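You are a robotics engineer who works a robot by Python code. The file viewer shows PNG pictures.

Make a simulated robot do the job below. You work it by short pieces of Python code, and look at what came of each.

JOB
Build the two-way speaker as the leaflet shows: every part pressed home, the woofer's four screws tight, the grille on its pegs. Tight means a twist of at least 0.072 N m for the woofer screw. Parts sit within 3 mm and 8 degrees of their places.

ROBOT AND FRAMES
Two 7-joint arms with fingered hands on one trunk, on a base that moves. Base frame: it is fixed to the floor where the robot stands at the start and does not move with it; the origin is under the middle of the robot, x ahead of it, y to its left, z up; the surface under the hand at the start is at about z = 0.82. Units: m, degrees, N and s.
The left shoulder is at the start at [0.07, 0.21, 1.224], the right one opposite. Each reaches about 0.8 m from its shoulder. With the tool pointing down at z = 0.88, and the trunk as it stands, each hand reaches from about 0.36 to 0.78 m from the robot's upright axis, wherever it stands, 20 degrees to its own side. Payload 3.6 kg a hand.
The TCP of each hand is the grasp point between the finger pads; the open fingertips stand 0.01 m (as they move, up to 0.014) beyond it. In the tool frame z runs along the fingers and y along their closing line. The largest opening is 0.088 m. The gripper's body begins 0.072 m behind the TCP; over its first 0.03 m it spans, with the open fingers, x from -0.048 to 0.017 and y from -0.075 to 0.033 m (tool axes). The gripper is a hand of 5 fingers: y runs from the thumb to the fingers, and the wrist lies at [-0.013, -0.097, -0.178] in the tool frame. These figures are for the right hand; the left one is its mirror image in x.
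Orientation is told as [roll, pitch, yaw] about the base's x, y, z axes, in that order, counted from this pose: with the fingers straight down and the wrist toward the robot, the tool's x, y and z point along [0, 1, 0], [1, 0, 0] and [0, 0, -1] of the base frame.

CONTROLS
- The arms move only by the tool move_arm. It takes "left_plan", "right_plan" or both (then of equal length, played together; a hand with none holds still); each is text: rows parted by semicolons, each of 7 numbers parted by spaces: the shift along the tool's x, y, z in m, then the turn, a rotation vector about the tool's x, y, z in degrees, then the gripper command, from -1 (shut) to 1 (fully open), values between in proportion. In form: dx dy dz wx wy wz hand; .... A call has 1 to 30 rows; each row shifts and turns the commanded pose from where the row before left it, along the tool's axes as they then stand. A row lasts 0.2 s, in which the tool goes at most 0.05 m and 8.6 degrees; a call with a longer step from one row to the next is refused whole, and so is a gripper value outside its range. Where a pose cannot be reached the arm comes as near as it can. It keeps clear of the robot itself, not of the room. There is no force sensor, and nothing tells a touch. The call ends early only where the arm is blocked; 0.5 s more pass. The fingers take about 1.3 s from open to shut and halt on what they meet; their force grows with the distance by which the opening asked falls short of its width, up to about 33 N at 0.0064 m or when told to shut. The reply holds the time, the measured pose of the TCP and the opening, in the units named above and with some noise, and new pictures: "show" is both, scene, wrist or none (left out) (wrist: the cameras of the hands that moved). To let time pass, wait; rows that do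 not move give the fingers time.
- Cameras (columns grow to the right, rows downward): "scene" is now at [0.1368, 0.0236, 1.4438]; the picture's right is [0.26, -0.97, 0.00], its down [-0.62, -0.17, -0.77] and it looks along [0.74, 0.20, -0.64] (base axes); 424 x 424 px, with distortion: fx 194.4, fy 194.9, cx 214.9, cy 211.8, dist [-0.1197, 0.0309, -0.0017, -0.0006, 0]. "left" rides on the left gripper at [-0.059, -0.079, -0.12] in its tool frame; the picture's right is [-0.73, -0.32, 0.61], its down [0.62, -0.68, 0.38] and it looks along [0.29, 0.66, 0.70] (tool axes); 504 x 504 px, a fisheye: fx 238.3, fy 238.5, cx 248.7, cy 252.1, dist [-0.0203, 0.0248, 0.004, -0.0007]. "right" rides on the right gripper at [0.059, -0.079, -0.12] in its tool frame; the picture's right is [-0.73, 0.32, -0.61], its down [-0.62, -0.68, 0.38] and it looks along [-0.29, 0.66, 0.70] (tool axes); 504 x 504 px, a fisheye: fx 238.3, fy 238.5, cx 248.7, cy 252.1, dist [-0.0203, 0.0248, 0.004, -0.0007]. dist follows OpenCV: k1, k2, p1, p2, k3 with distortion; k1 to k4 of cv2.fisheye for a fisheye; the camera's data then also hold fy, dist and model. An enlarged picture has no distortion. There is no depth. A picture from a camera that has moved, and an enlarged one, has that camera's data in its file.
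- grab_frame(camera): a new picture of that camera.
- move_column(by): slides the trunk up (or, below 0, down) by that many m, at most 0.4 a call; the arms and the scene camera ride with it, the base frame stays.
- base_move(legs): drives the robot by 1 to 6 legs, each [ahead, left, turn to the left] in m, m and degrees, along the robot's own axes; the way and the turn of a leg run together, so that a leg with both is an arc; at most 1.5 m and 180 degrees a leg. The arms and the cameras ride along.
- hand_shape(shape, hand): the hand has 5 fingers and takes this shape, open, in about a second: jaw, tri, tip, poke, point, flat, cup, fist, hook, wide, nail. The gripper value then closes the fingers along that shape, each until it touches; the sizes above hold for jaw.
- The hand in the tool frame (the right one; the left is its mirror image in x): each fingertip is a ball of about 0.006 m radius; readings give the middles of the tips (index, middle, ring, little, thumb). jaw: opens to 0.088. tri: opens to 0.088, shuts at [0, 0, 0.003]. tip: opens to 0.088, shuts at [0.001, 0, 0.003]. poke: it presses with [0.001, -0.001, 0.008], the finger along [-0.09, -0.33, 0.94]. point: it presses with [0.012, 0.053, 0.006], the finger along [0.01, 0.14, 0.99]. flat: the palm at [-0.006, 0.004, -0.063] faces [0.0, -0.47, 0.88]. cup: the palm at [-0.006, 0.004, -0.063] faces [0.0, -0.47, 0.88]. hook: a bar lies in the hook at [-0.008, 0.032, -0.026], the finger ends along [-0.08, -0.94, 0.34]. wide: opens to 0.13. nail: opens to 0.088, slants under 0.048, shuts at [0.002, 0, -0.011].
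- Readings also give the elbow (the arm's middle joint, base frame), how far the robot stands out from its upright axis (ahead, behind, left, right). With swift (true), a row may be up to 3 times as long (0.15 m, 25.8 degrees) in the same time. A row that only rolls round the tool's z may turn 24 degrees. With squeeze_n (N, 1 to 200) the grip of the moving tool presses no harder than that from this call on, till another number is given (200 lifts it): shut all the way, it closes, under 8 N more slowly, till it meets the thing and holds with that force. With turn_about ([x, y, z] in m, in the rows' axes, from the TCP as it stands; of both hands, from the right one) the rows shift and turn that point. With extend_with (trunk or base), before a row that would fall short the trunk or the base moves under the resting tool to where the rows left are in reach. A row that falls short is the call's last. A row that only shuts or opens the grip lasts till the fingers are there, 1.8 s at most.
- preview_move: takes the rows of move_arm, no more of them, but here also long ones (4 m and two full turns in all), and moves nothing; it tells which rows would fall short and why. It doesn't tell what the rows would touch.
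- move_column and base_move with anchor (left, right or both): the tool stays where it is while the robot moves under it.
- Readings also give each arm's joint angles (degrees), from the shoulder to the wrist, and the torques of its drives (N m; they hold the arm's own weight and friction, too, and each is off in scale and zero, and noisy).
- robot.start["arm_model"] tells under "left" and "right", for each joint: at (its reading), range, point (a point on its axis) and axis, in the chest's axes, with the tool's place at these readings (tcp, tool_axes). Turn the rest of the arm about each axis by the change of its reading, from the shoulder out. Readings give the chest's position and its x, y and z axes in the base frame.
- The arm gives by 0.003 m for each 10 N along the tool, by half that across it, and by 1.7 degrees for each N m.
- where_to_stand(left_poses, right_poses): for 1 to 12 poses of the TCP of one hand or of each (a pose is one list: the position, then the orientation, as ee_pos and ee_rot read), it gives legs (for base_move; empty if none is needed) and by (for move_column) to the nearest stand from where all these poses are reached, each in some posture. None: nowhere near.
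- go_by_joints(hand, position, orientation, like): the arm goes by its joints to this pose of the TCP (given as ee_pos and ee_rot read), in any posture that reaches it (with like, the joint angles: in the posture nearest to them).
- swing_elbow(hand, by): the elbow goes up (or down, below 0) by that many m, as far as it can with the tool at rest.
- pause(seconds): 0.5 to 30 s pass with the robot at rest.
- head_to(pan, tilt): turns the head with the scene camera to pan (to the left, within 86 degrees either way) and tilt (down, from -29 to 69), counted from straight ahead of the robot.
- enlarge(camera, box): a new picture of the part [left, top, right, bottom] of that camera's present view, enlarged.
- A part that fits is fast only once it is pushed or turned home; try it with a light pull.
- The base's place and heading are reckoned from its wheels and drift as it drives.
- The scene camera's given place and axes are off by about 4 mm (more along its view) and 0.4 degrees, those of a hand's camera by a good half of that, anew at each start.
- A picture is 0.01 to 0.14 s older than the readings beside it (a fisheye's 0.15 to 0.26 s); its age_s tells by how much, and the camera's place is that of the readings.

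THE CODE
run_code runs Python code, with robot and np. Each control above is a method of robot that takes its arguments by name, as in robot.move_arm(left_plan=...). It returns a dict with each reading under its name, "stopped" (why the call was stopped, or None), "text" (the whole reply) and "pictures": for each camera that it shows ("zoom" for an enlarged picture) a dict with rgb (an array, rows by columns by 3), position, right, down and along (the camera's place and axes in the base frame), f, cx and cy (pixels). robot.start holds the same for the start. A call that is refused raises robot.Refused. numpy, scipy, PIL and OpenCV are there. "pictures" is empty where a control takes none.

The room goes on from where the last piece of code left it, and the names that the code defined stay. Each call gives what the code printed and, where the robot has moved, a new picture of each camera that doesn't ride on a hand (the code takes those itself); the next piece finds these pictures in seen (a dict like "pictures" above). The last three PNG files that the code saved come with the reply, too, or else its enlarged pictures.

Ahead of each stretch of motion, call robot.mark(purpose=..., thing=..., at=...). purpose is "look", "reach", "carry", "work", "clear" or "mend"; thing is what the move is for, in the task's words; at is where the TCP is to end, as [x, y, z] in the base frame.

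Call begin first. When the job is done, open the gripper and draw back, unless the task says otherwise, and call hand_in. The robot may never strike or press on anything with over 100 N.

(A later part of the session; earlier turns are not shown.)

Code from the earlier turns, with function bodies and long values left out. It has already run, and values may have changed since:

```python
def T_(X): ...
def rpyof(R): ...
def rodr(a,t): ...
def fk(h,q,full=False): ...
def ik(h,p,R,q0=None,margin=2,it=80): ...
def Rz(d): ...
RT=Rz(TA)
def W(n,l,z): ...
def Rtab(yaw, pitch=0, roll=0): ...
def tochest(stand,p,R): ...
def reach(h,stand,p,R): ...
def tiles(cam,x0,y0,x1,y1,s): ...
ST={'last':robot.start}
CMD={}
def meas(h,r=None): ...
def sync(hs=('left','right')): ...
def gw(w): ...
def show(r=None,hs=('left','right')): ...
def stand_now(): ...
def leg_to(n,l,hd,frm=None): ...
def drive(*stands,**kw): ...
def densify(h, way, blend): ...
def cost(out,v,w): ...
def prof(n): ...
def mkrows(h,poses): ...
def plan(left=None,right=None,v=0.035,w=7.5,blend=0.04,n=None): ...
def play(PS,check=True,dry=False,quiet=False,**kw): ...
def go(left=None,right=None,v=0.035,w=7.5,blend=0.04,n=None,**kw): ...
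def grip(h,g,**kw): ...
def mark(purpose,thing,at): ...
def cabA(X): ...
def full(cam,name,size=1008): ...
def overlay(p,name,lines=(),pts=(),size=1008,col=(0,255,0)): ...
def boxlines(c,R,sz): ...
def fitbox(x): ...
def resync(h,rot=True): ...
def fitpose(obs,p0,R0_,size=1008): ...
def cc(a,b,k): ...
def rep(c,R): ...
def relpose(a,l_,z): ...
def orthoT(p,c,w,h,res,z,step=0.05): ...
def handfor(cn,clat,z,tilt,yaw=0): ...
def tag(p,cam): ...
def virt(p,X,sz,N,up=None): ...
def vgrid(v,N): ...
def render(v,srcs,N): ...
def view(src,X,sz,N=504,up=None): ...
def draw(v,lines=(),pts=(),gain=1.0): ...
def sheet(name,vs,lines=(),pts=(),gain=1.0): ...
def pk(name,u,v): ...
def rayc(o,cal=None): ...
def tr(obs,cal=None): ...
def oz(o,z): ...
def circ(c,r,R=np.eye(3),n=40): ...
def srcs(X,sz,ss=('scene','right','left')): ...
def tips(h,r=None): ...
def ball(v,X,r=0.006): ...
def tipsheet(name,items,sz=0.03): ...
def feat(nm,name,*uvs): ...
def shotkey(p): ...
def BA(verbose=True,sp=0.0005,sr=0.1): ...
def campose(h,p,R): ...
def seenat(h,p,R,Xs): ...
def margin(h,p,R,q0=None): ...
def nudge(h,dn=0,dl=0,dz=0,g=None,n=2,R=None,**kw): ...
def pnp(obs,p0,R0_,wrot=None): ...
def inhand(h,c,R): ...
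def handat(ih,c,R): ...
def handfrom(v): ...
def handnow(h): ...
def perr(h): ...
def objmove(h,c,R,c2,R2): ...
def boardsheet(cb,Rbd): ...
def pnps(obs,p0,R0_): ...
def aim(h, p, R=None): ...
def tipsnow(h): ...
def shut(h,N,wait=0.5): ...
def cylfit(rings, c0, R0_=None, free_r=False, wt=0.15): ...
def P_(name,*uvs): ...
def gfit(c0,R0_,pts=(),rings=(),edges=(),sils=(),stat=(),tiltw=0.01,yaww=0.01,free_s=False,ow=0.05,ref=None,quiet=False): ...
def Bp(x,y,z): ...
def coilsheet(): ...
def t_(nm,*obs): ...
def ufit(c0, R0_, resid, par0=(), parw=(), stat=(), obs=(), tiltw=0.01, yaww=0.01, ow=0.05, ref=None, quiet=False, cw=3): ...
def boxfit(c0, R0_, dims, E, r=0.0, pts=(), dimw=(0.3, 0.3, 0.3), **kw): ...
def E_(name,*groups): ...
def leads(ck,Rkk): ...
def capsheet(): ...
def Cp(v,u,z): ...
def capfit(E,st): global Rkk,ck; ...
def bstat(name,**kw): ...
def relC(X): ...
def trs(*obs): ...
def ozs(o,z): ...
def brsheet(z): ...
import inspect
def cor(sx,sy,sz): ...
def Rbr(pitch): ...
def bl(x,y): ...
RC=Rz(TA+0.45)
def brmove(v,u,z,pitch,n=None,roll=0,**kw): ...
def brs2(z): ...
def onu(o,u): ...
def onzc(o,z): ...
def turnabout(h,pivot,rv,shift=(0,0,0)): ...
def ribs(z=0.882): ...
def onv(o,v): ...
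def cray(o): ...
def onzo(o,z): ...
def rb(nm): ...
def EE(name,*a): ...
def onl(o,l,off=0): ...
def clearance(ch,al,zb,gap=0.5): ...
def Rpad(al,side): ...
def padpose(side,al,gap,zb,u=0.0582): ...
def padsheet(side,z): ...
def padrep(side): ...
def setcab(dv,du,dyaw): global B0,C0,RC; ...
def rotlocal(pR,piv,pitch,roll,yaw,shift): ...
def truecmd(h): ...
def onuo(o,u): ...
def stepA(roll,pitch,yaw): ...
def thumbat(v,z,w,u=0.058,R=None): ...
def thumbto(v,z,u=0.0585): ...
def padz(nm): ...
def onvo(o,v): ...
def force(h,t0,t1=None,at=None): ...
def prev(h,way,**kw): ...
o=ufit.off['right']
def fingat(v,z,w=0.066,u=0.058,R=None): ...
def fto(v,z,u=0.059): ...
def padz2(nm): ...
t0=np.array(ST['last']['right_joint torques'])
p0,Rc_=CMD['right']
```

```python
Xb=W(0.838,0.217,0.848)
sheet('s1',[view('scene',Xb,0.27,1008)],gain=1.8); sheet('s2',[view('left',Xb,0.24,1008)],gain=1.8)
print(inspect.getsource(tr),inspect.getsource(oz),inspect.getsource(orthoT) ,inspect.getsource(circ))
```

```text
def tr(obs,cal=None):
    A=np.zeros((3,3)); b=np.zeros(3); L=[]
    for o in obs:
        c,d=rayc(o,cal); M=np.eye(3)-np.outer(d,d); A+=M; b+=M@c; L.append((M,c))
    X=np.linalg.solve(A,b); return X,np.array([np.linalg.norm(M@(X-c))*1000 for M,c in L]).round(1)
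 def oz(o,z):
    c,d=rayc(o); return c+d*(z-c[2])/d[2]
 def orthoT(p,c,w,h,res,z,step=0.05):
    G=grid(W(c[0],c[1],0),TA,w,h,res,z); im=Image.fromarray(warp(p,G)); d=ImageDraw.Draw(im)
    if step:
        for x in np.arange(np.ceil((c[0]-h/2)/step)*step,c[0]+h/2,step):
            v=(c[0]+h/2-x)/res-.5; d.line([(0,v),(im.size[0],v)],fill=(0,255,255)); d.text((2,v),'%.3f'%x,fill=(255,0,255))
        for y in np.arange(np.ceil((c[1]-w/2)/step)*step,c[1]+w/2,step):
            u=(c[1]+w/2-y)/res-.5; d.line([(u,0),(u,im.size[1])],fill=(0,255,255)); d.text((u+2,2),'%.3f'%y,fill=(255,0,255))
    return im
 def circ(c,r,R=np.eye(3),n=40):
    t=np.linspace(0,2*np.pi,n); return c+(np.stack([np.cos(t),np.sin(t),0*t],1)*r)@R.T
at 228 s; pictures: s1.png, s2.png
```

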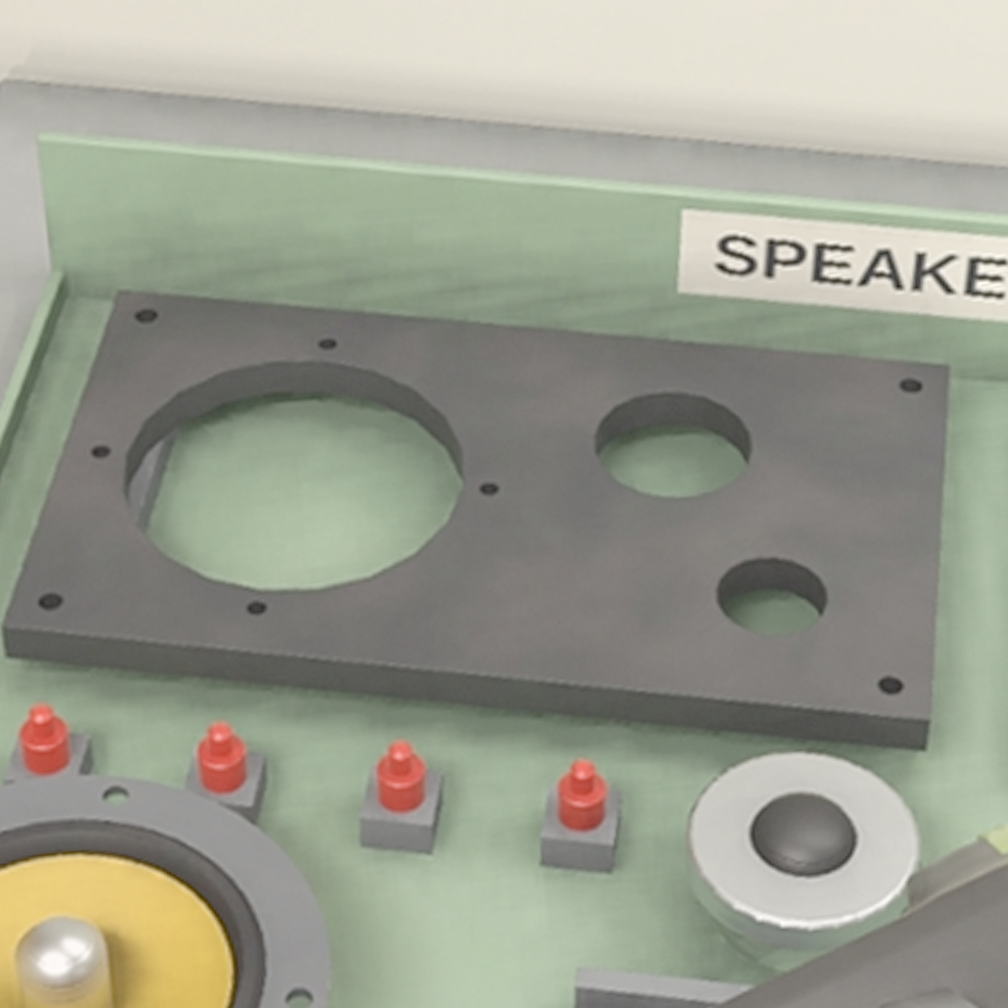

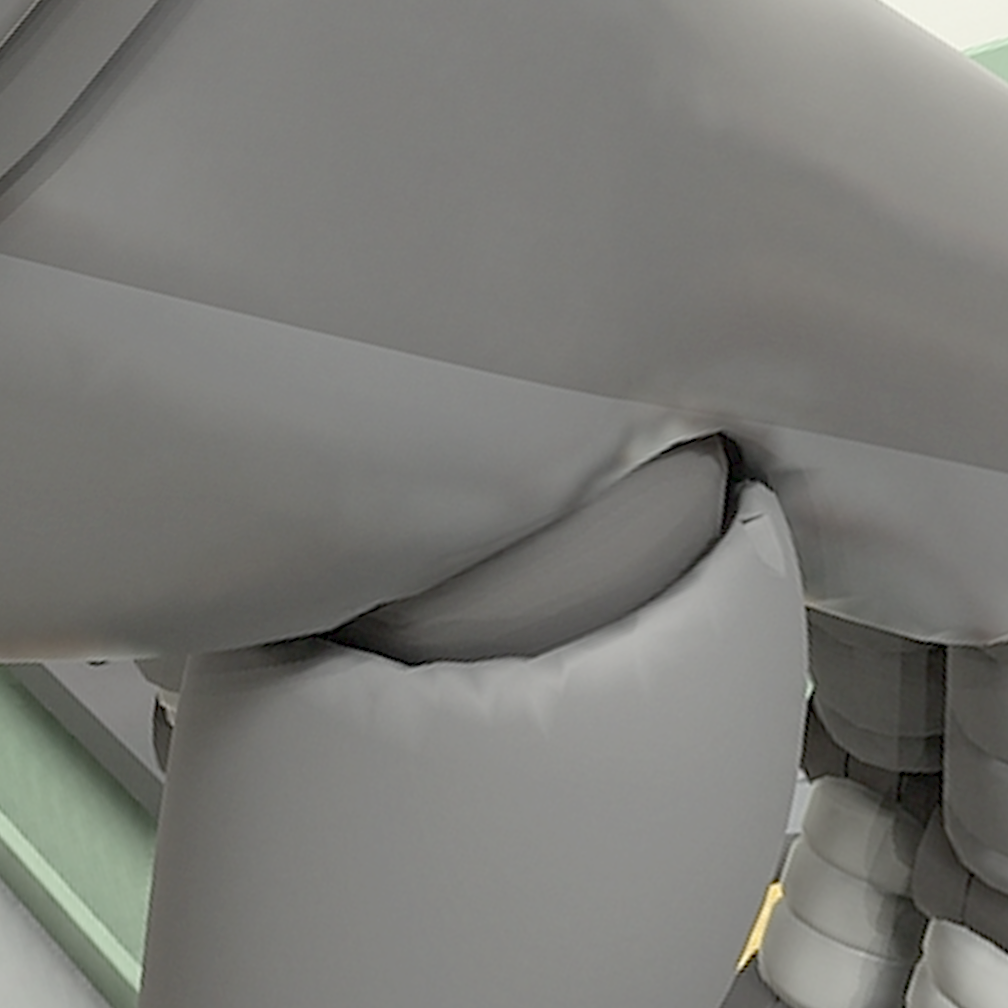

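```python
zt=0.848
P={k:T_(oz(pk('s1',*uv),zt))[:2] for k,uv in dict(FL=(117,291),FR=(950,366),NR=(931,721),NL=(3,627),pFL=(146,316),pFR=(911,385),pNR=(890,685),pNL=(50,601),sF=(327,344),sL=(101,451),sR=(489,489),sN=(257,608)).items()}
for k in P: print(k,P[k])
cen=(P['FL']+P['FR']+P['NR']+P['NL'])/4; print('centre',cen, np.linalg.norm(P['FL']-P['FR']),np.linalg.norm(P['NL']-P['NR']),np.linalg.norm(P['FL']-P['NL']),np.linalg.norm(P['FR']-P['NR']))
def circfit(Q):
    Q=np.array(Q); A=np.c_[2*Q,np.ones(len(Q))]; s=np.linalg.lstsq(A,(Q**2).sum(1),rcond=None)[0]; return s[:2],np.sqrt(s[2]+s[:2]@s[:2])
H={}
for k,uvs in dict(woofer=[(124,483),(160,406),(240,367),(315,361),(400,386),(456,441),(464,490),(425,552),(340,587),(260,589),(175,563),(135,525)],tweeter=[(595,442),(620,405),(675,392),(728,410),(752,450),(730,485),(675,498),(618,480)],port=[(716,594),(735,567),(775,557),(812,572),(827,598),(808,626),(770,635),(732,622)]).items():
    c,r=circfit([T_(oz(pk('s1',*uv),zt))[:2] for uv in uvs]); H[k]=(c-cen,r); print(k,c,c-cen,r)
A0=0.237*0.137; Ah={k:np.pi*r*r for k,(c,r) in H.items()}
com=-sum(H[k][0]*Ah[k] for k in H)/(A0-sum(Ah.values())); print('com',com,'vol',(A0-sum(Ah.values()))*0.012)
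print(onzc(pk('s1',926,750),0.836),T_(oz(pk('s1',926,750),0.836)))
```

```text
FL [0.903  0.3355]
FR [0.9049 0.0983]
NR [0.7682 0.0974]
NL [0.7667 0.3338]
pFL [0.8934 0.3248]
pFR [0.8952 0.1087]
pNR [0.7791 0.1081]
pNL [0.7777 0.3242]
sF [0.8888 0.2719]
sL [0.8358 0.3244]
sR [0.8362 0.2183]
sN [0.7829 0.2709]
centre [0.8357 0.2162] 0.23714980955628515 0.23645124045698088 0.1363452087730789 0.13671165772337035
woofer [0.8351 0.2712] [-0.0006  0.0549] 0.04595319737912006
tweeter [0.8611 0.1713] [ 0.0254 -0.045 ] 0.021363920677476632
port [0.8066 0.1402] [-0.0291 -0.076 ] 0.014243852180042576
com [-0.0006 -0.0106] vol 0.00028516373163964547
[ 295.6668 -116.6335  836.    ] [0.7694 0.0975 0.836 ]
at 228 s; pictures: none, as the robot has not moved
```

```python
poses={'bafPick':((0.818,0.19,0.845),77.5),'bafUp':((0.818,0.19,0.92),77.5),'bafPlace':((0.457,0.19,0.915),77),'bafHi':((0.457,0.19,0.96),77),'grillePick':((0.84,-0.045,0.835),0),'grille90':((0.84,-0.045,0.835),90),'gp0':((0.475,0.216,0.94),0),'gp90':((0.475,0.216,0.94),90),'tw':((0.73,0.13,0.85),60),'port':((0.595,-0.075,0.875),60),'portP':((0.446,0.14,0.93),70),'woof':((0.641,0.286,0.885),70),'woofP':((0.475,0.271,0.935),70),'pegL':((0.735,0.33,0.845),60),'pegNL':((0.417,0.324,0.93),70)}
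for n0 in (0.067,0.11,0.14):
  for l0 in (0.107,0.19):
    for z0 in (1.22,1.14):
        bad=[]
        for k,(pos,yaw) in poses.items():
            q,e,Pp=reach('right',(n0,l0,0.7,z0),W(*pos),Rtab(yaw))
            if e>1e-3: bad.append('%s %.0f'%(k,e*1000))
            elif q[3]<25: bad.append('(%s q4=%.0f)'%(k,q[3]))
        print(n0,l0,z0,bad)
```

```text
0.067 0.107 1.22 ['bafPick 145', 'bafUp 124', 'grillePick 45', 'grille90 151', 'tw 5', 'pegL 102']
0.067 0.107 1.14 ['bafPick 123', 'bafUp 109', 'grillePick 24', 'grille90 132', 'pegL 75']
0.067 0.19 1.22 ['bafPick 124', 'bafUp 99', 'grillePick 54', 'grille90 157', 'pegL 64']
0.067 0.19 1.14 ['bafPick 99', 'bafUp 87', 'grillePick 23', 'grille90 138', 'pegL 39']
0.11 0.107 1.22 ['bafPick 98', 'bafUp 77', 'grillePick 2', 'grille90 111', 'pegL 60']
0.11 0.107 1.14 ['bafPick 76', 'bafUp 64', 'grille90 86', 'pegL 38']
0.11 0.19 1.22 ['bafPick 78', 'bafUp 55', '(grillePick q4=11)', 'grille90 119', 'pegL 17']
0.11 0.19 1.14 ['bafPick 54', 'bafUp 42', 'grille90 97']
0.14 0.107 1.22 ['bafPick 72', 'bafUp 44', 'grille90 81', 'pegL 35']
0.14 0.107 1.14 ['bafPick 44', 'bafUp 33', 'grille90 58', 'pegL 13']
0.14 0.19 1.22 ['bafPick 45', 'bafUp 23', 'grille90 90']
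0.14 0.19 1.14 ['bafPick 22', 'bafUp 12', 'grille90 67', 'portP 24']
at 228 s; pictures: none, as the robot has not moved
```

```python
q0=ST['last']['right_joint angles']
def rch(h,S,pos,R,seed):
    pc,Rc2=tochest(S,W(*pos),R); q,e,pts=ik(h,pc,Rc2,seed); return q,e,pts@Rz(S[2]).T+np.array([S[0],S[1],S[3]])
seed=[84,16,-105,80,95,-30,-10]
for n0,hd in ((0.13,0.7),(0.145,0.7),(0.135,8)):
  for l0 in (0.19,0.25):
    for z0 in (1.22,1.16,1.10):
      out=[]
      for lean in (-8,-13,-18):
        a=rch('right',(n0,l0,hd,z0),(0.818,0.19,0.845),Rtab(77.5,0,lean),seed); b=rch('right',(n0,l0,hd,z0),(0.457,0.19,0.915),Rtab(77,0,lean),seed); c=rch('right',(n0,l0,hd,z0),(0.457,0.19,0.97),Rtab(77,0,lean),seed)
        out.append('%d: pick %.0f(q4 %d) place %.0f %.0f (q4 %d, elb z %.2f)'%(lean,a[1]*1000,a[0][3],b[1]*1000,c[1]*1000,b[0][3],b[2][3][2]))
      print(n0,hd,l0,z0,out)
```

```text
0.13 0.7 0.19 1.22 ['-8: pick 36(q4 22) place 0 0 (q4 134, elb z 1.12)', '-13: pick 22(q4 21) place 0 0 (q4 136, elb z 1.11)', '-18: pick 4(q4 11) place 0 8 (q4 138, elb z 1.11)']
0.13 0.7 0.19 1.16 ['-8: pick 17(q4 22) place 0 0 (q4 139, elb z 1.12)', '-13: pick 0(q4 18) place 0 8 (q4 141, elb z 1.12)', '-18: pick 0(q4 35) place 9 20 (q4 142, elb z 1.13)']
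0.13 0.7 0.19 1.1 ['-8: pick 2(q4 11) place 0 0 (q4 141, elb z 1.12)', '-13: pick 0(q4 34) place 9 4 (q4 142, elb z 1.13)', '-18: pick 0(q4 44) place 20 15 (q4 142, elb z 1.15)']
0.13 0.7 0.25 1.22 ['-8: pick 22(q4 9) place 0 8 (q4 139, elb z 1.12)', '-13: pick 8(q4 5) place 0 22 (q4 141, elb z 1.12)', '-18: pick 0(q4 27) place 8 35 (q4 142, elb z 1.11)']
0.13 0.7 0.25 1.16 ['-8: pick 3(q4 11) place 10 19 (q4 142, elb z 1.11)', '-13: pick 0(q4 32) place 24 33 (q4 142, elb z 1.11)', '-18: pick 0(q4 43) place 37 47 (q4 142, elb z 1.11)']
0.13 0.7 0.25 1.1 ['-8: pick 0(q4 29) place 19 14 (q4 142, elb z 1.10)', '-13: pick 0(q4 42) place 33 28 (q4 142, elb z 1.11)', '-18: pick 0(q4 50) place 47 41 (q4 142, elb z 1.12)']
0.145 0.7 0.19 1.22 ['-8: pick 20(q4 22) place 0 0 (q4 137, elb z 1.11)', '-13: pick 2(q4 11) place 0 11 (q4 139, elb z 1.11)', '-18: pick 0(q4 32) place 0 21 (q4 140, elb z 1.11)']
0.145 0.7 0.19 1.16 ['-8: pick 0(q4 20) place 1 10 (q4 142, elb z 1.12)', '-13: pick 0(q4 37) place 12 22 (q4 142, elb z 1.13)', '-18: pick 0(q4 46) place 23 33 (q4 142, elb z 1.14)']
0.145 0.7 0.19 1.1 ['-8: pick 0(q4 35) place 10 5 (q4 142, elb z 1.13)', '-13: pick 0(q4 45) place 22 17 (q4 142, elb z 1.14)', '-18: pick 0(q4 53) place 33 28 (q4 142, elb z 1.16)']
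0.145 0.7 0.25 1.22 ['-8: pick 7(q4 6) place 0 23 (q4 141, elb z 1.12)', '-13: pick 0(q4 29) place 11 37 (q4 142, elb z 1.11)', '-18: pick 0(q4 40) place 22 50 (q4 142, elb z 1.11)']
0.145 0.7 0.25 1.16 ['-8: pick 0(q4 33) place 25 33 (q4 142, elb z 1.11)', '-13: pick 0(q4 44) place 38 47 (q4 142, elb z 1.11)', '-18: pick 0(q4 52) place 52 61 (q4 142, elb z 1.12)']
0.145 0.7 0.25 1.1 ['-8: pick 0(q4 42) place 34 28 (q4 142, elb z 1.11)', '-13: pick 0(q4 51) place 48 41 (q4 142, elb z 1.11)', '-18: pick 0(q4 58) place 61 55 (q4 142, elb z 1.12)']
0.135 8 0.19 1.22 ['-8: pick 0(q4 21) place 0 19 (q4 141, elb z 1.12)', '-13: pick 0(q4 37) place 5 31 (q4 142, elb z 1.11)', '-18: pick 0(q4 45) place 13 42 (q4 142, elb z 1.11)']
0.135 8 0.19 1.16 ['-8: pick 0(q4 40) place 21 30 (q4 142, elb z 1.12)', '-13: pick 0(q4 49) place 33 42 (q4 142, elb z 1.13)', '-18: pick 0(q4 56) place 44 53 (q4 142, elb z 1.14)']
0.135 8 0.19 1.1 ['-8: pick 0(q4 48) place 30 24 (q4 142, elb z 1.12)', '-13: pick 0(q4 55) place 42 36 (q4 142, elb z 1.14)', '-18: pick 0(q4 61) place 53 47 (q4 142, elb z 1.16)']
0.135 8 0.25 1.22 ['-8: pick 0(q4 32) place 16 41 (q4 142, elb z 1.13)', '-13: pick 0(q4 43) place 29 55 (q4 142, elb z 1.12)', '-18: pick 0(q4 51) place 40 69 (q4 142, elb z 1.12)']
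0.135 8 0.25 1.16 ['-8: pick 0(q4 46) place 43 52 (q4 142, elb z 1.11)', '-13: pick 0(q4 54) place 57 66 (q4 142, elb z 1.11)', '-18: pick 0(q4 60) place 71 80 (q4 142, elb z 1.11)']
0.135 8 0.25 1.1 ['-8: pick 0(q4 52) place 52 46 (q4 142, elb z 1.10)', '-13: pick 0(q4 59) place 66 59 (q4 142, elb z 1.11)', '-18: pick 0(q4 65) place 80 73 (q4 142, elb z 1.11)']
at 228 s; pictures: none, as the robot has not moved
```

```python
sheet('s1',[view('scene',W(0.42,0.27,0.25),0.75,1008)],gain=1.5)
sheet('s2',[view('left',W(0.38,0.30,0.2),0.7,1008)],gain=1.5)
```

```text
at 228 s; pictures: s1.png, s2.png
```

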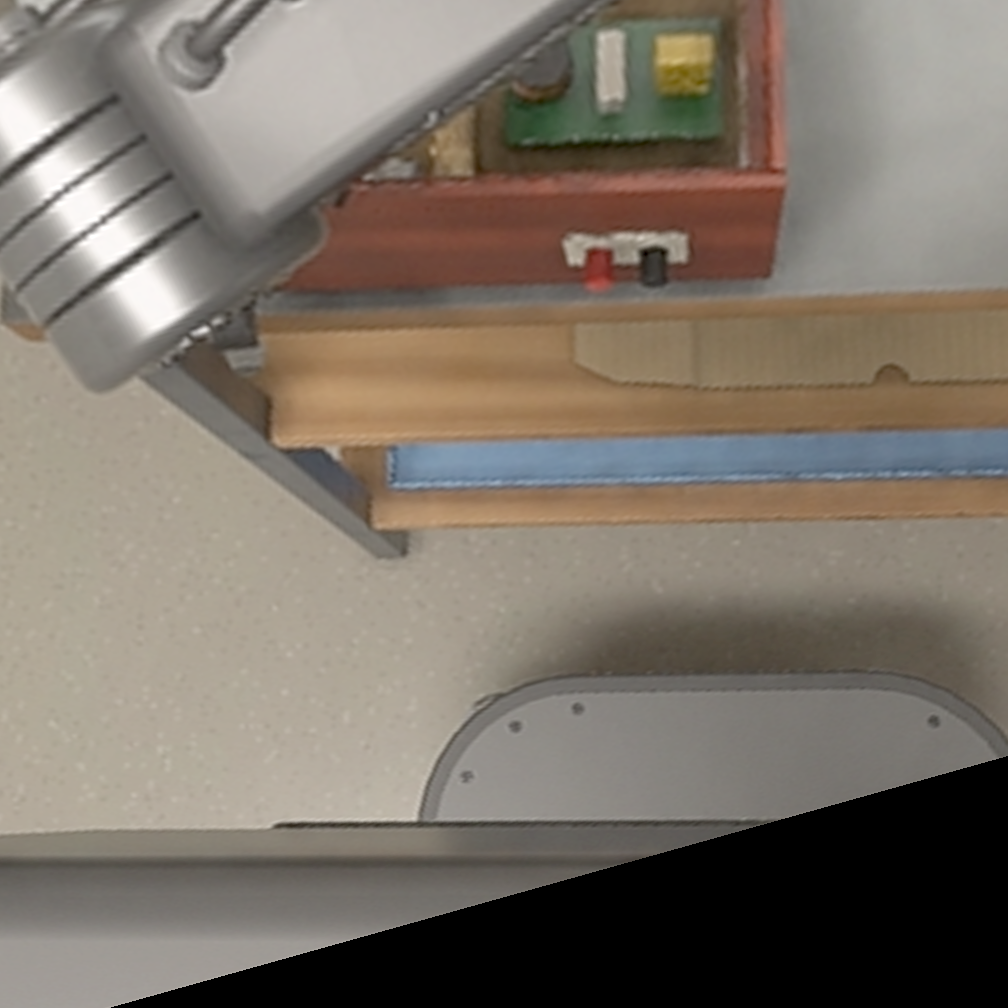

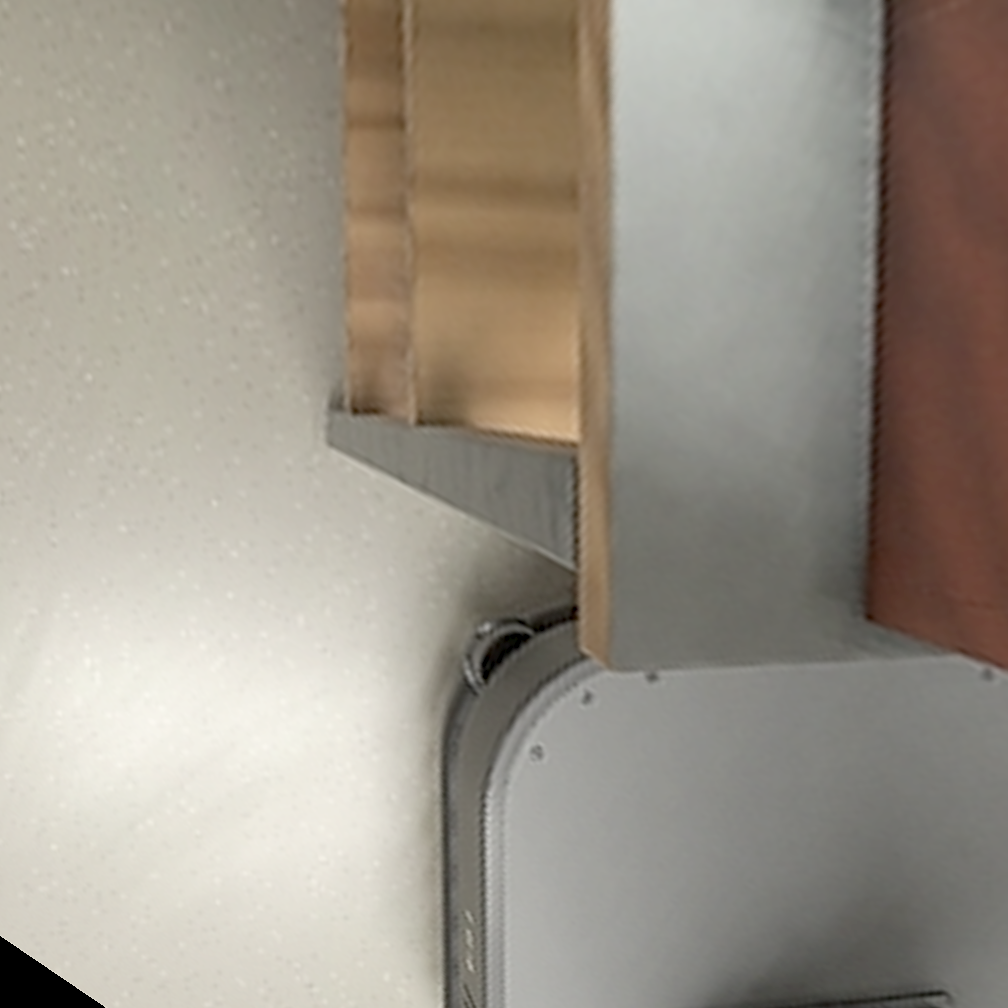

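```python
print('leg foot',T_(oz(pk('s1',383,558),0)),T_(oz(pk('s1',406,557),0)),T_(oz(pk('s2',327,444),0)))
print('screw',tr([pk('s1',515,727),pk('s2',587,696)])[0]@RT, 'front edge',T_(oz(pk('s1',700,670),0.27)))
print('low shelf corner',tr([pk('s1',372,527),pk('s2',350,412)])[0]@RT, T_(oz(pk('s1',372,527),0.2)))
print(ST['last']['stands out'], stand_now())
```

```text
leg foot [0.4106 0.4006 0.    ] [0.4112 0.3796 0.    ] [0.4141 0.4065 0.    ]
screw [0.2504 0.2539 0.2461] front edge [0.2876 0.1206 0.27  ]
low shelf corner [0.4354 0.3964 0.0568] [0.406  0.3718 0.2   ]
[0.524, 0.267, 0.562, 0.273] (np.float64(0.06664173967142407), np.float64(0.10645129653304436), 0.7000000000000011, 1.227)
at 228 s; pictures: none, as the robot has not moved
```

```python
pm,Rm=meas('right'); p0,Rc_=CMD['right']
mark('clear','damping pad',pm+[0,0,0.06])
go(right=[(pm+np.array([0,0,0.004]),Rc_,None)],n=2,quiet=True)
way=[(pm+W(0.006,0,0.055),Rtab(3,-10,4),gw(0.068)),(W(0.55,0.17,1.02),Rtab(45,0,0),gw(0.078)),(W(0.66,0.07,1.01),Rtab(77.5,0,-10),gw(0.084))]
mark('reach','baffle',W(0.818,0.19,0.845))
go(right=way)
sheet('s4',[view('scene',Cp(0.0,0.0,0.88),0.30,1008)],gain=1.3)
drive((0.14,0.225,0.7))
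r=robot.move_column(by=-0.065); ST['last']=r; sync(); show(); print(stand_now())
```

```text
right T [0.6593 0.0707 1.0101] err mm [-0.7  0.7  0.1] deg [ 0.1  0.1 -0.3] w 0.0835 q [  94   30 -103   83  106  -42  -34] elb [ 0.42 -0.23  1.24]
stand [0.1399 0.2215 0.8    1.2237]
left T [0.6086 0.5465 0.999 ] err mm [0. 0. 0.] deg [0. 0. 0.] w 0.0184 q [ 102   74 -113   96  127  -60  -70] elb [0.32 0.72 1.24]
right T [0.7333 0.188  1.0087] err mm [0. 0. 0.] deg [0. 0. 0.] w 0.0835 q [  94   30 -103   83  106  -42  -34] elb [ 0.5  -0.11  1.24]
left T [0.6073 0.5468 0.9338] err mm [0. 0. 0.] deg [0. 0. 0.] w 0.0184 q [ 102   74 -113   96  127  -60  -70] elb [0.32 0.72 1.17]
right T [0.7325 0.1884 0.9455] err mm [0. 0. 0.] deg [0. 0. 0.] w 0.0835 q [  94   30 -103   83  106  -42  -34] elb [ 0.49 -0.11  1.17]
(np.float64(0.13986193875659328), np.float64(0.22147778237838428), 0.8000000000000007, 1.1586)
at 235 s; pictures: scene, s4.png
```

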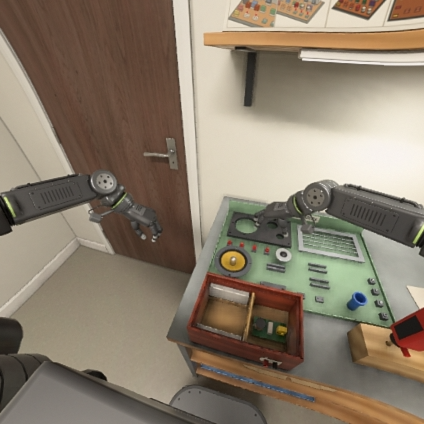

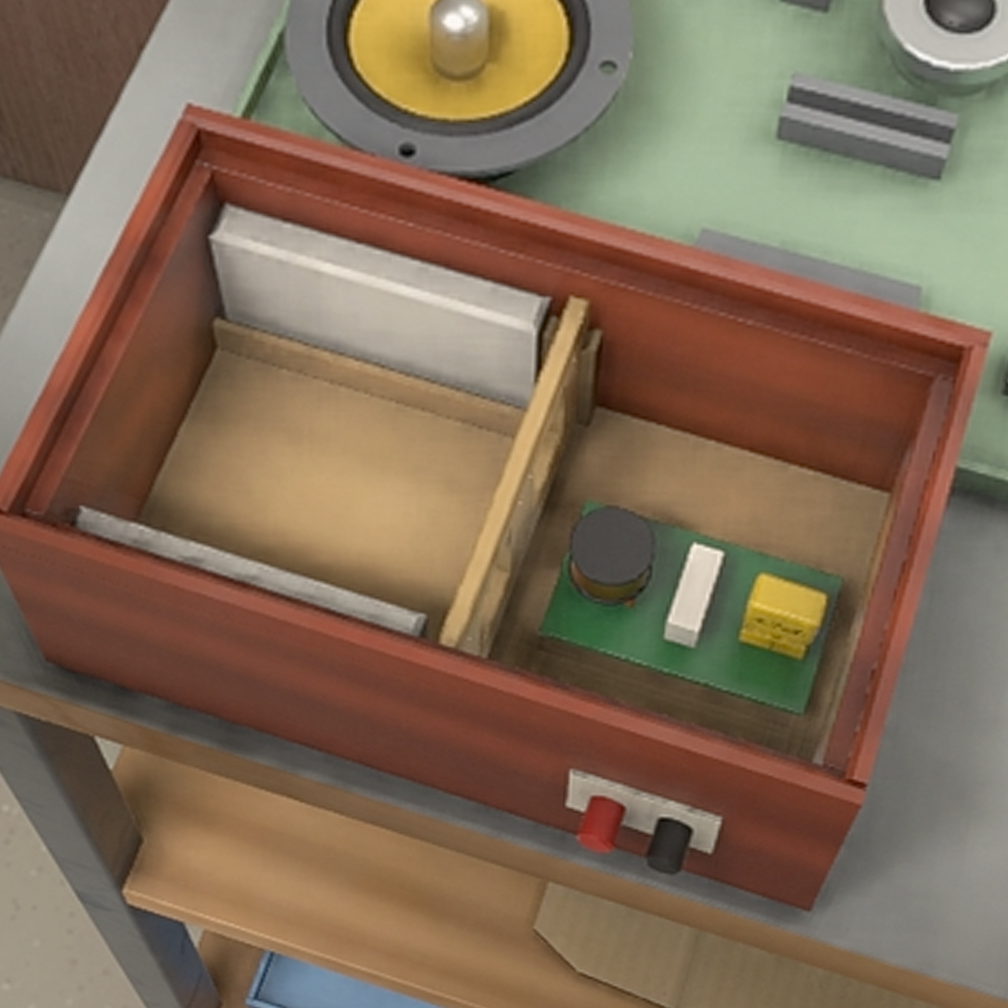

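```python
Rg=Rtab(77.5,0,-10)
go(right=[(W(0.80,0.19,0.93),Rg,gw(0.084)),(W(0.8177,0.19,0.885),Rg,gw(0.084))])
sheet('s4',[view('scene',Cp(0.0,0.0,0.88),0.29,1008)],gain=1.3)
Xb=W(0.836,0.216,0.848)
sheet('s1',[view('scene',Xb,0.27,1008)],gain=1.8); sheet('s2',[view('right',W(0.83,0.19,0.848),0.21,1008)],gain=1.8)
```

```text
right T [0.82   0.1919 0.884 ] err mm [ 2.3  1.9 -1. ] deg [ 0.   0.1 -0.3] w 0.0835 q [ 81  12 -92  42 114 -51 -62] elb [ 0.51 -0.02  1.11]
at 237 s; pictures: scene, s4.png, s1.png, s2.png
```

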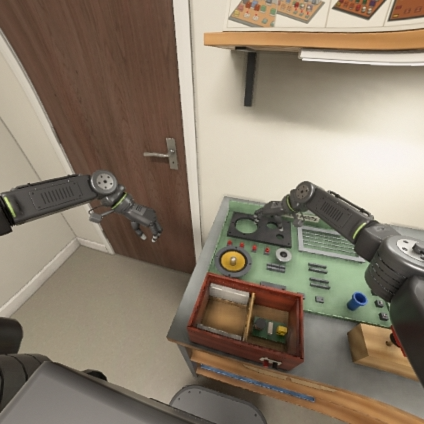

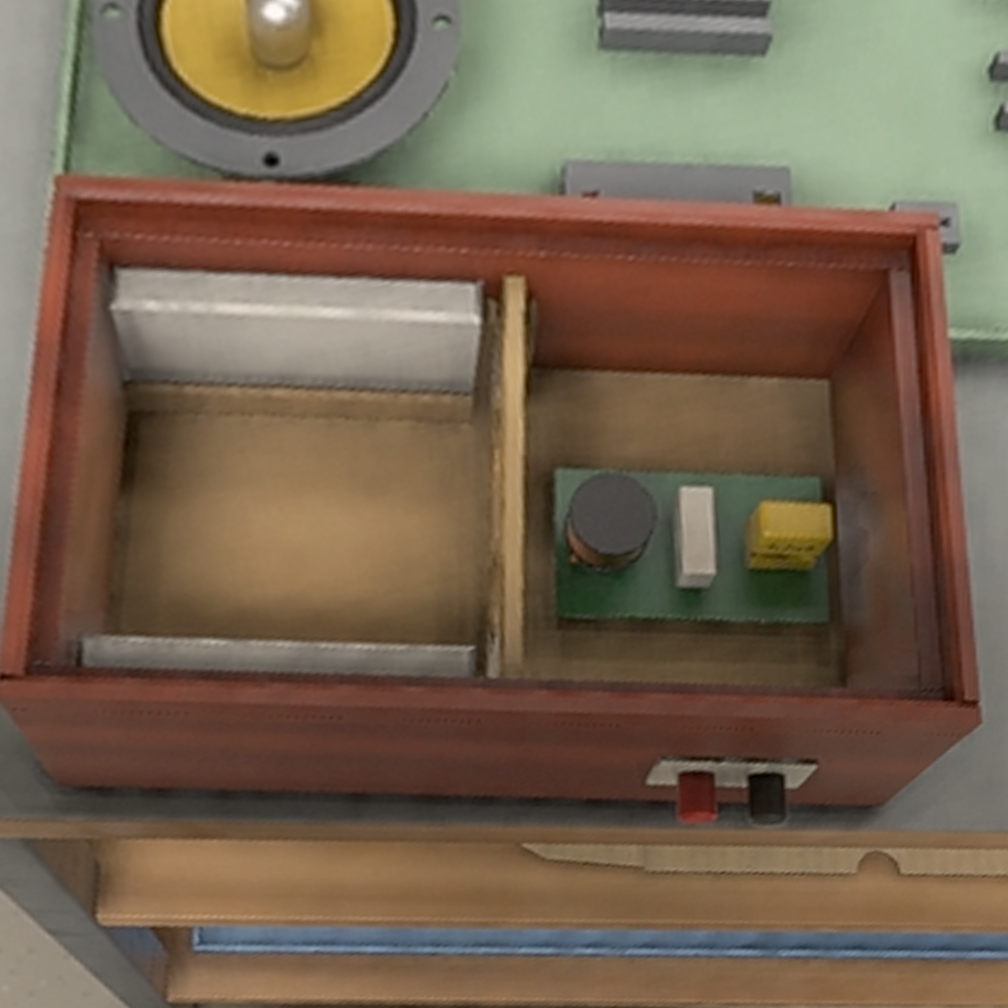

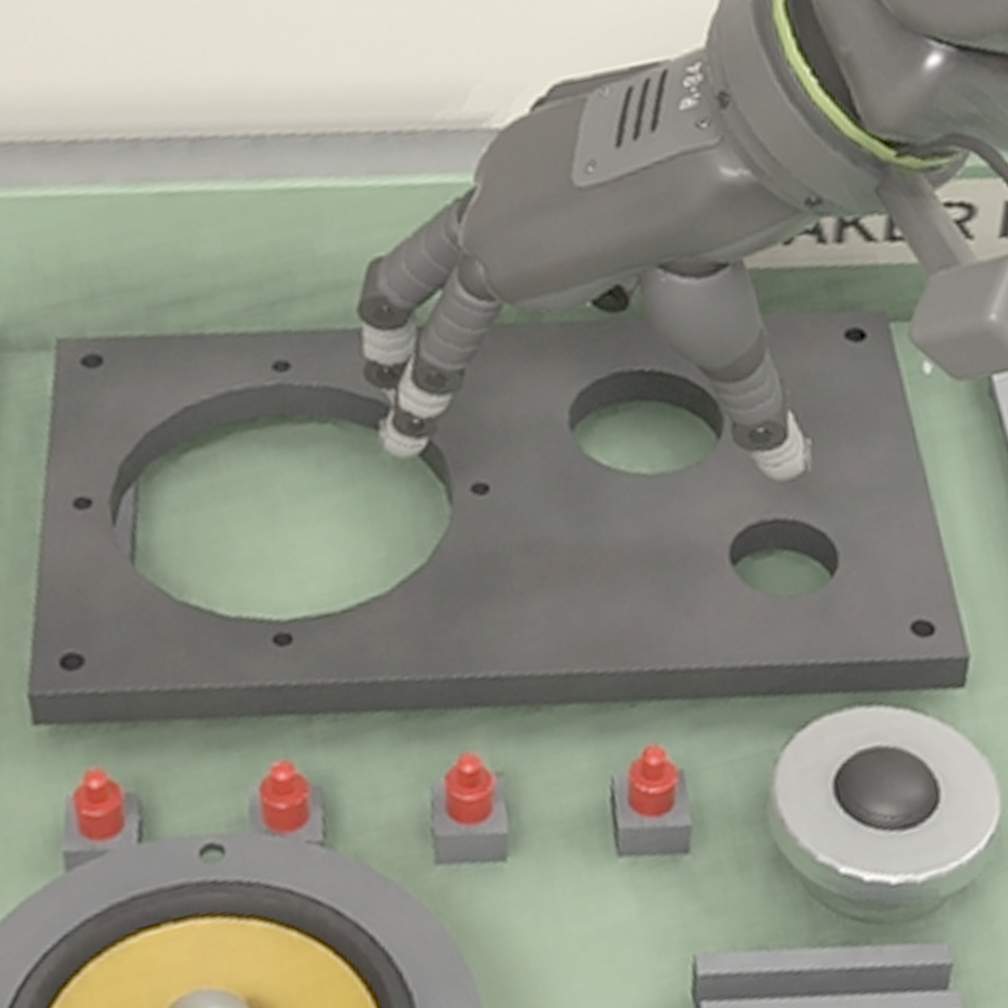

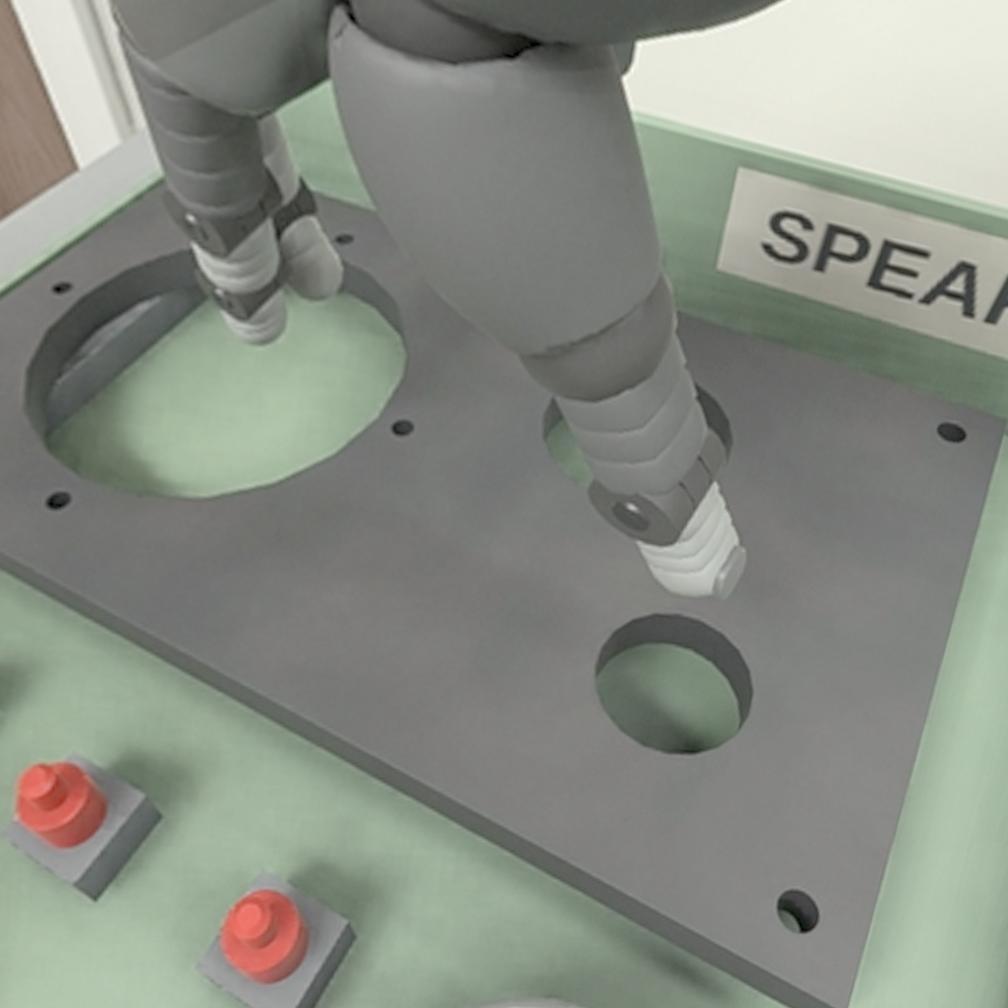

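```python
BF=dict(FL=(.0683,.1184,0),FR=(.0683,-.1184,0),NR=(-.0683,-.1184,0),NL=(-.0683,.1184,0),pFL=(.058,.108,0),pFR=(.058,-.108,0),pNR=(-.058,-.108,0),pNL=(-.058,.108,0),sF=(.053,.055,0),sL=(0,.108,0),sR=(0,.002,0),sN=(-.053,.055,0))
for k in ('FL','FR','NR','NL'): BF[k+'b']=BF[k][:2]+(-0.012,)
def bp(name,**kw): return [(pk(name,*uv),BF[k]) for k,uv in kw.items()]
pts=bp('s1',FL=(57,338),FR=(888,313),NR=(969,657),NL=(29,694),pFL=(91,360),pFR=(855,334),pNR=(922,628),pNL=(72,661),sF=(281,366),sL=(82,503),sR=(480,489),sN=(282,639),NLb=(33,724),NRb=(965,686))+bp('s2',sL=(62,288),sF=(344,239),sR=(402,428),sN=(58,500),pFR=(951,432),pNR=(798,911))
cF,RF=gfit(W(0.836,0.216,0.848),RT,pts=pts,ref='right',tiltw=1); print(gfit.res.round(1))
def inF(o,c=None,R=None,z=0):
    c=cF if c is None else c; R=RF if R is None else R
    cc_,d=rayc(o); cc_=R.T@(cc_+gfit.off[o[0]['cam']]-c); d=R.T@d; return (cc_+d*(z-cc_[2])/d[2])[:2]
print('port',circfit([inF(pk('s2',*q)) for q in ((595,675),(620,628),(670,614),(725,640),(753,695),(735,738),(690,753),(630,735))]),circfit([inF(pk('s1',*q)) for q in ((729,558),(750,527),(785,519),(822,532),(838,558),(820,588),(782,596),(745,585))]))
print('woofer',circfit([inF(pk('s2',*q)) for q in ((24,395),(60,315),(130,268),(406,350),(380,418),(310,470),(190,497),(90,478),(45,440))]),circfit([inF(pk('s1',*q)) for q in ((109,520),(145,436),(215,392),(290,382),(453,490),(430,562),(350,610),(270,619),(175,598))]))
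print('tweeter',circfit([inF(pk('s1',*q)) for q in ((568,420),(590,384),(640,369),(695,385),(722,425),(700,460),(650,473),(595,459))]))
tp=tipsnow('right'); print([(RF.T@(x-cF)*1000).round(1) for x in tp])
```

```text
centre [0.8399 0.2194 0.845 ] rpy [-0.    0.01  0.39] s 1.0 rms 0.21 max 0.76 {'scene': [2.8, 1.8, -2.9], 'right': [-0.0, -0.0, 0.0]}
[-0.1  0.  -0.1  0.4  0.8  0.6  0.2 -0.2  0.2  0.1  0.3  0.2 -0.  -0.3 -0.2 -0.1 -0.1 -0.1 -0.  -0.1 -0.  -0.1 -0.  -0.1  0.  -0.   0.   0.1 -0.1  0.   0.1
  0.   0.1  0.1 -0.2  0.  -0.3 -0.1 -0.3 -0.4  0.1 -0.4  0.2  0.1  0.3  0.1 -0.1 -0.1  0.1  0.   0.1  0.   0.2  0.2 -0.3 -0.2 -0.3 -0.2  0.  -0.1]
port (array([-0.03  , -0.0762]), np.float64(0.0141884883329214)) (array([-0.0306, -0.0759]), np.float64(0.014351891298006344))
woofer (array([0.0002, 0.0544]), np.float64(0.04583432110657854)) (array([-0.0002,  0.0547]), np.float64(0.046237555532137355))
tweeter (array([ 0.0248, -0.0448]), np.float64(0.021208607580168314))
[array([-16.7,  22.6,  35.1]), array([-2.2, 17.8, 37.9]), array([ -9.3, -34.4,  88.9]), array([ -0.4, -37.8,  95. ]), array([-30.7, -72.8,  37.6])]
at 237 s; pictures: none, as the robot has not moved
```

```python
p0,Rc_=CMD['right']
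tgt=p0+RF@np.array([0.002,0.0002,-0.0435])
go(right=[(p0+RF@np.array([0.002,0.0002,-0.02]),Rc_,None),(tgt,Rc_,None)],n=5,blend=0.005)
tp=tipsnow('right'); print([(RF.T@(x-cF)*1000).round(1) for x in tp])
sheet('s1',[view('right',cF+RF@[-.03,-.072,0],0.05),view('right',cF+RF@[-.01,.018,0],0.06),view('scene',cF+RF@[-.03,-.072,0],0.05),view('scene',cF+RF@[-.01,.018,0],0.06)],gain=1.8)
```

```text
right T [0.8224 0.192  0.8406] err mm [ 2.7  1.8 -0.9] deg [-0.   0.  -0.3] w 0.0835 q [ 76   8 -90  33 114 -50 -69] elb [0.51 0.   1.08]
[array([-15.8,  23. ,  -9. ]), array([-1.3, 18.2, -6.3]), array([ -8.5, -34. ,  44.8]), array([  0.3, -37.3,  50.9]), array([-29.8, -72.4,  -6.6])]
at 239 s; pictures: scene, s1.png
```

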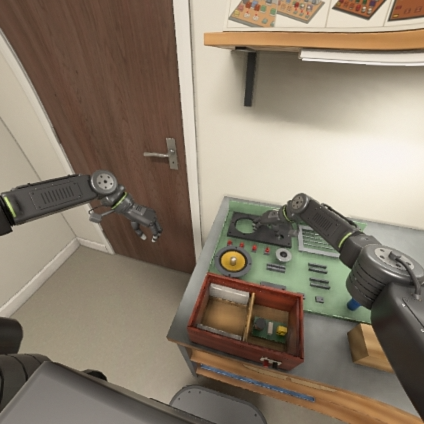

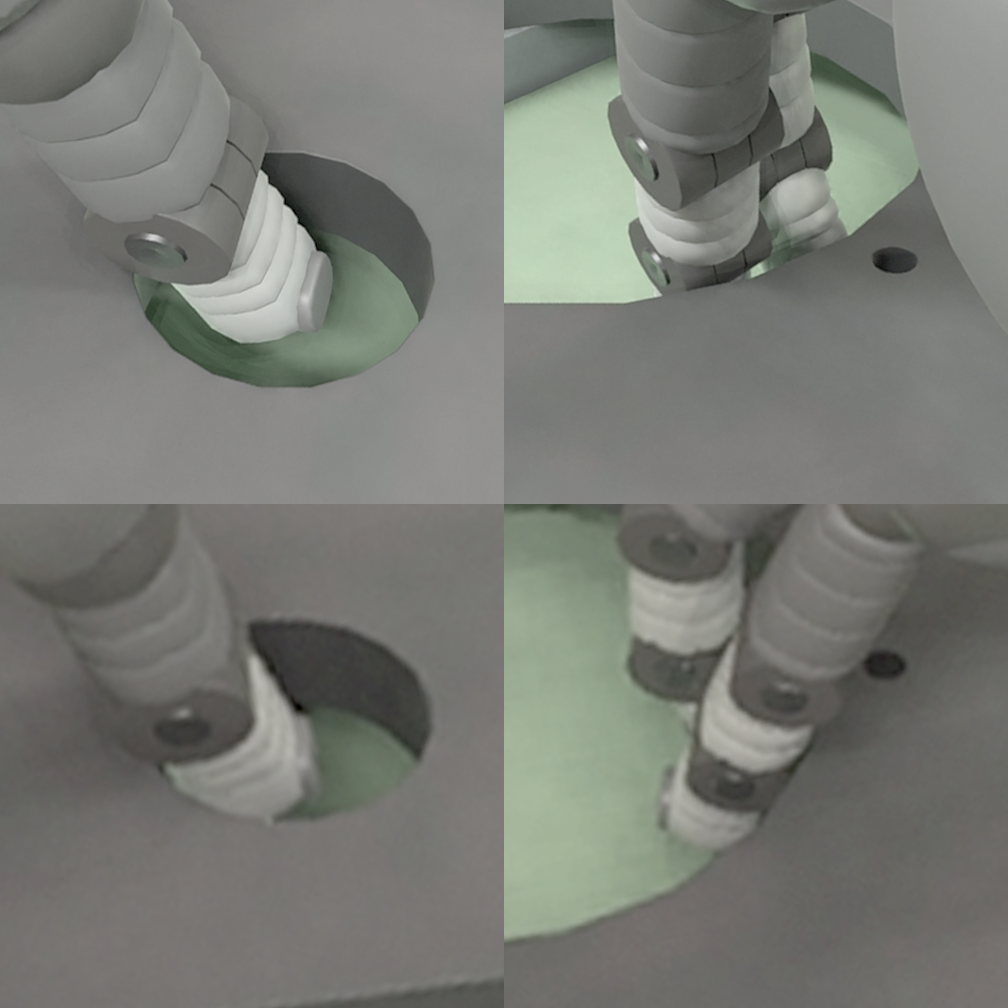

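```python
t0=np.array(ST['last']['right_joint torques'])
shut('right',20)
mark('carry','baffle',Cp(-0.0187,-0.026,0.915))
nudge('right',dz=0.015,n=4)
print(ST['last']['right_fingertips'],force('right',t0))
sheet('s1',[view('scene',Xb+[0,0,.012],0.28,1008)],gain=1.8); sheet('s2',[view('right',W(0.83,0.19,0.86),0.2,1008)],gain=1.8)
```

```text
width 0.0715 [[0.0074, 0.0364, 0.003], [-0.0069, 0.0407, 0.0032], [0.0007, -0.0421, 0.0027]]
right T [0.8221 0.1921 0.8547] err mm [ 2.4  1.9 -1.8] deg [ 0.   0.1 -0.1] w 0.0716 q [ 78  10 -90  36 113 -50 -66] elb [ 0.51 -0.01  1.09]
[[0.0069, 0.0376, 0.0044], [-0.008, 0.0399, 0.0038], [-0.0212, -0.0049, -0.0546], [-0.0305, -0.0059, -0.0586], [0.0018, -0.0418, 0.0032]] (array([-0.3, -0.8,  3.5]), array([-0.42, -0.4 ,  0.49, -0.72,  0.05, -0.04, -0.02]))
at 242 s; pictures: scene, s1.png, s2.png
```

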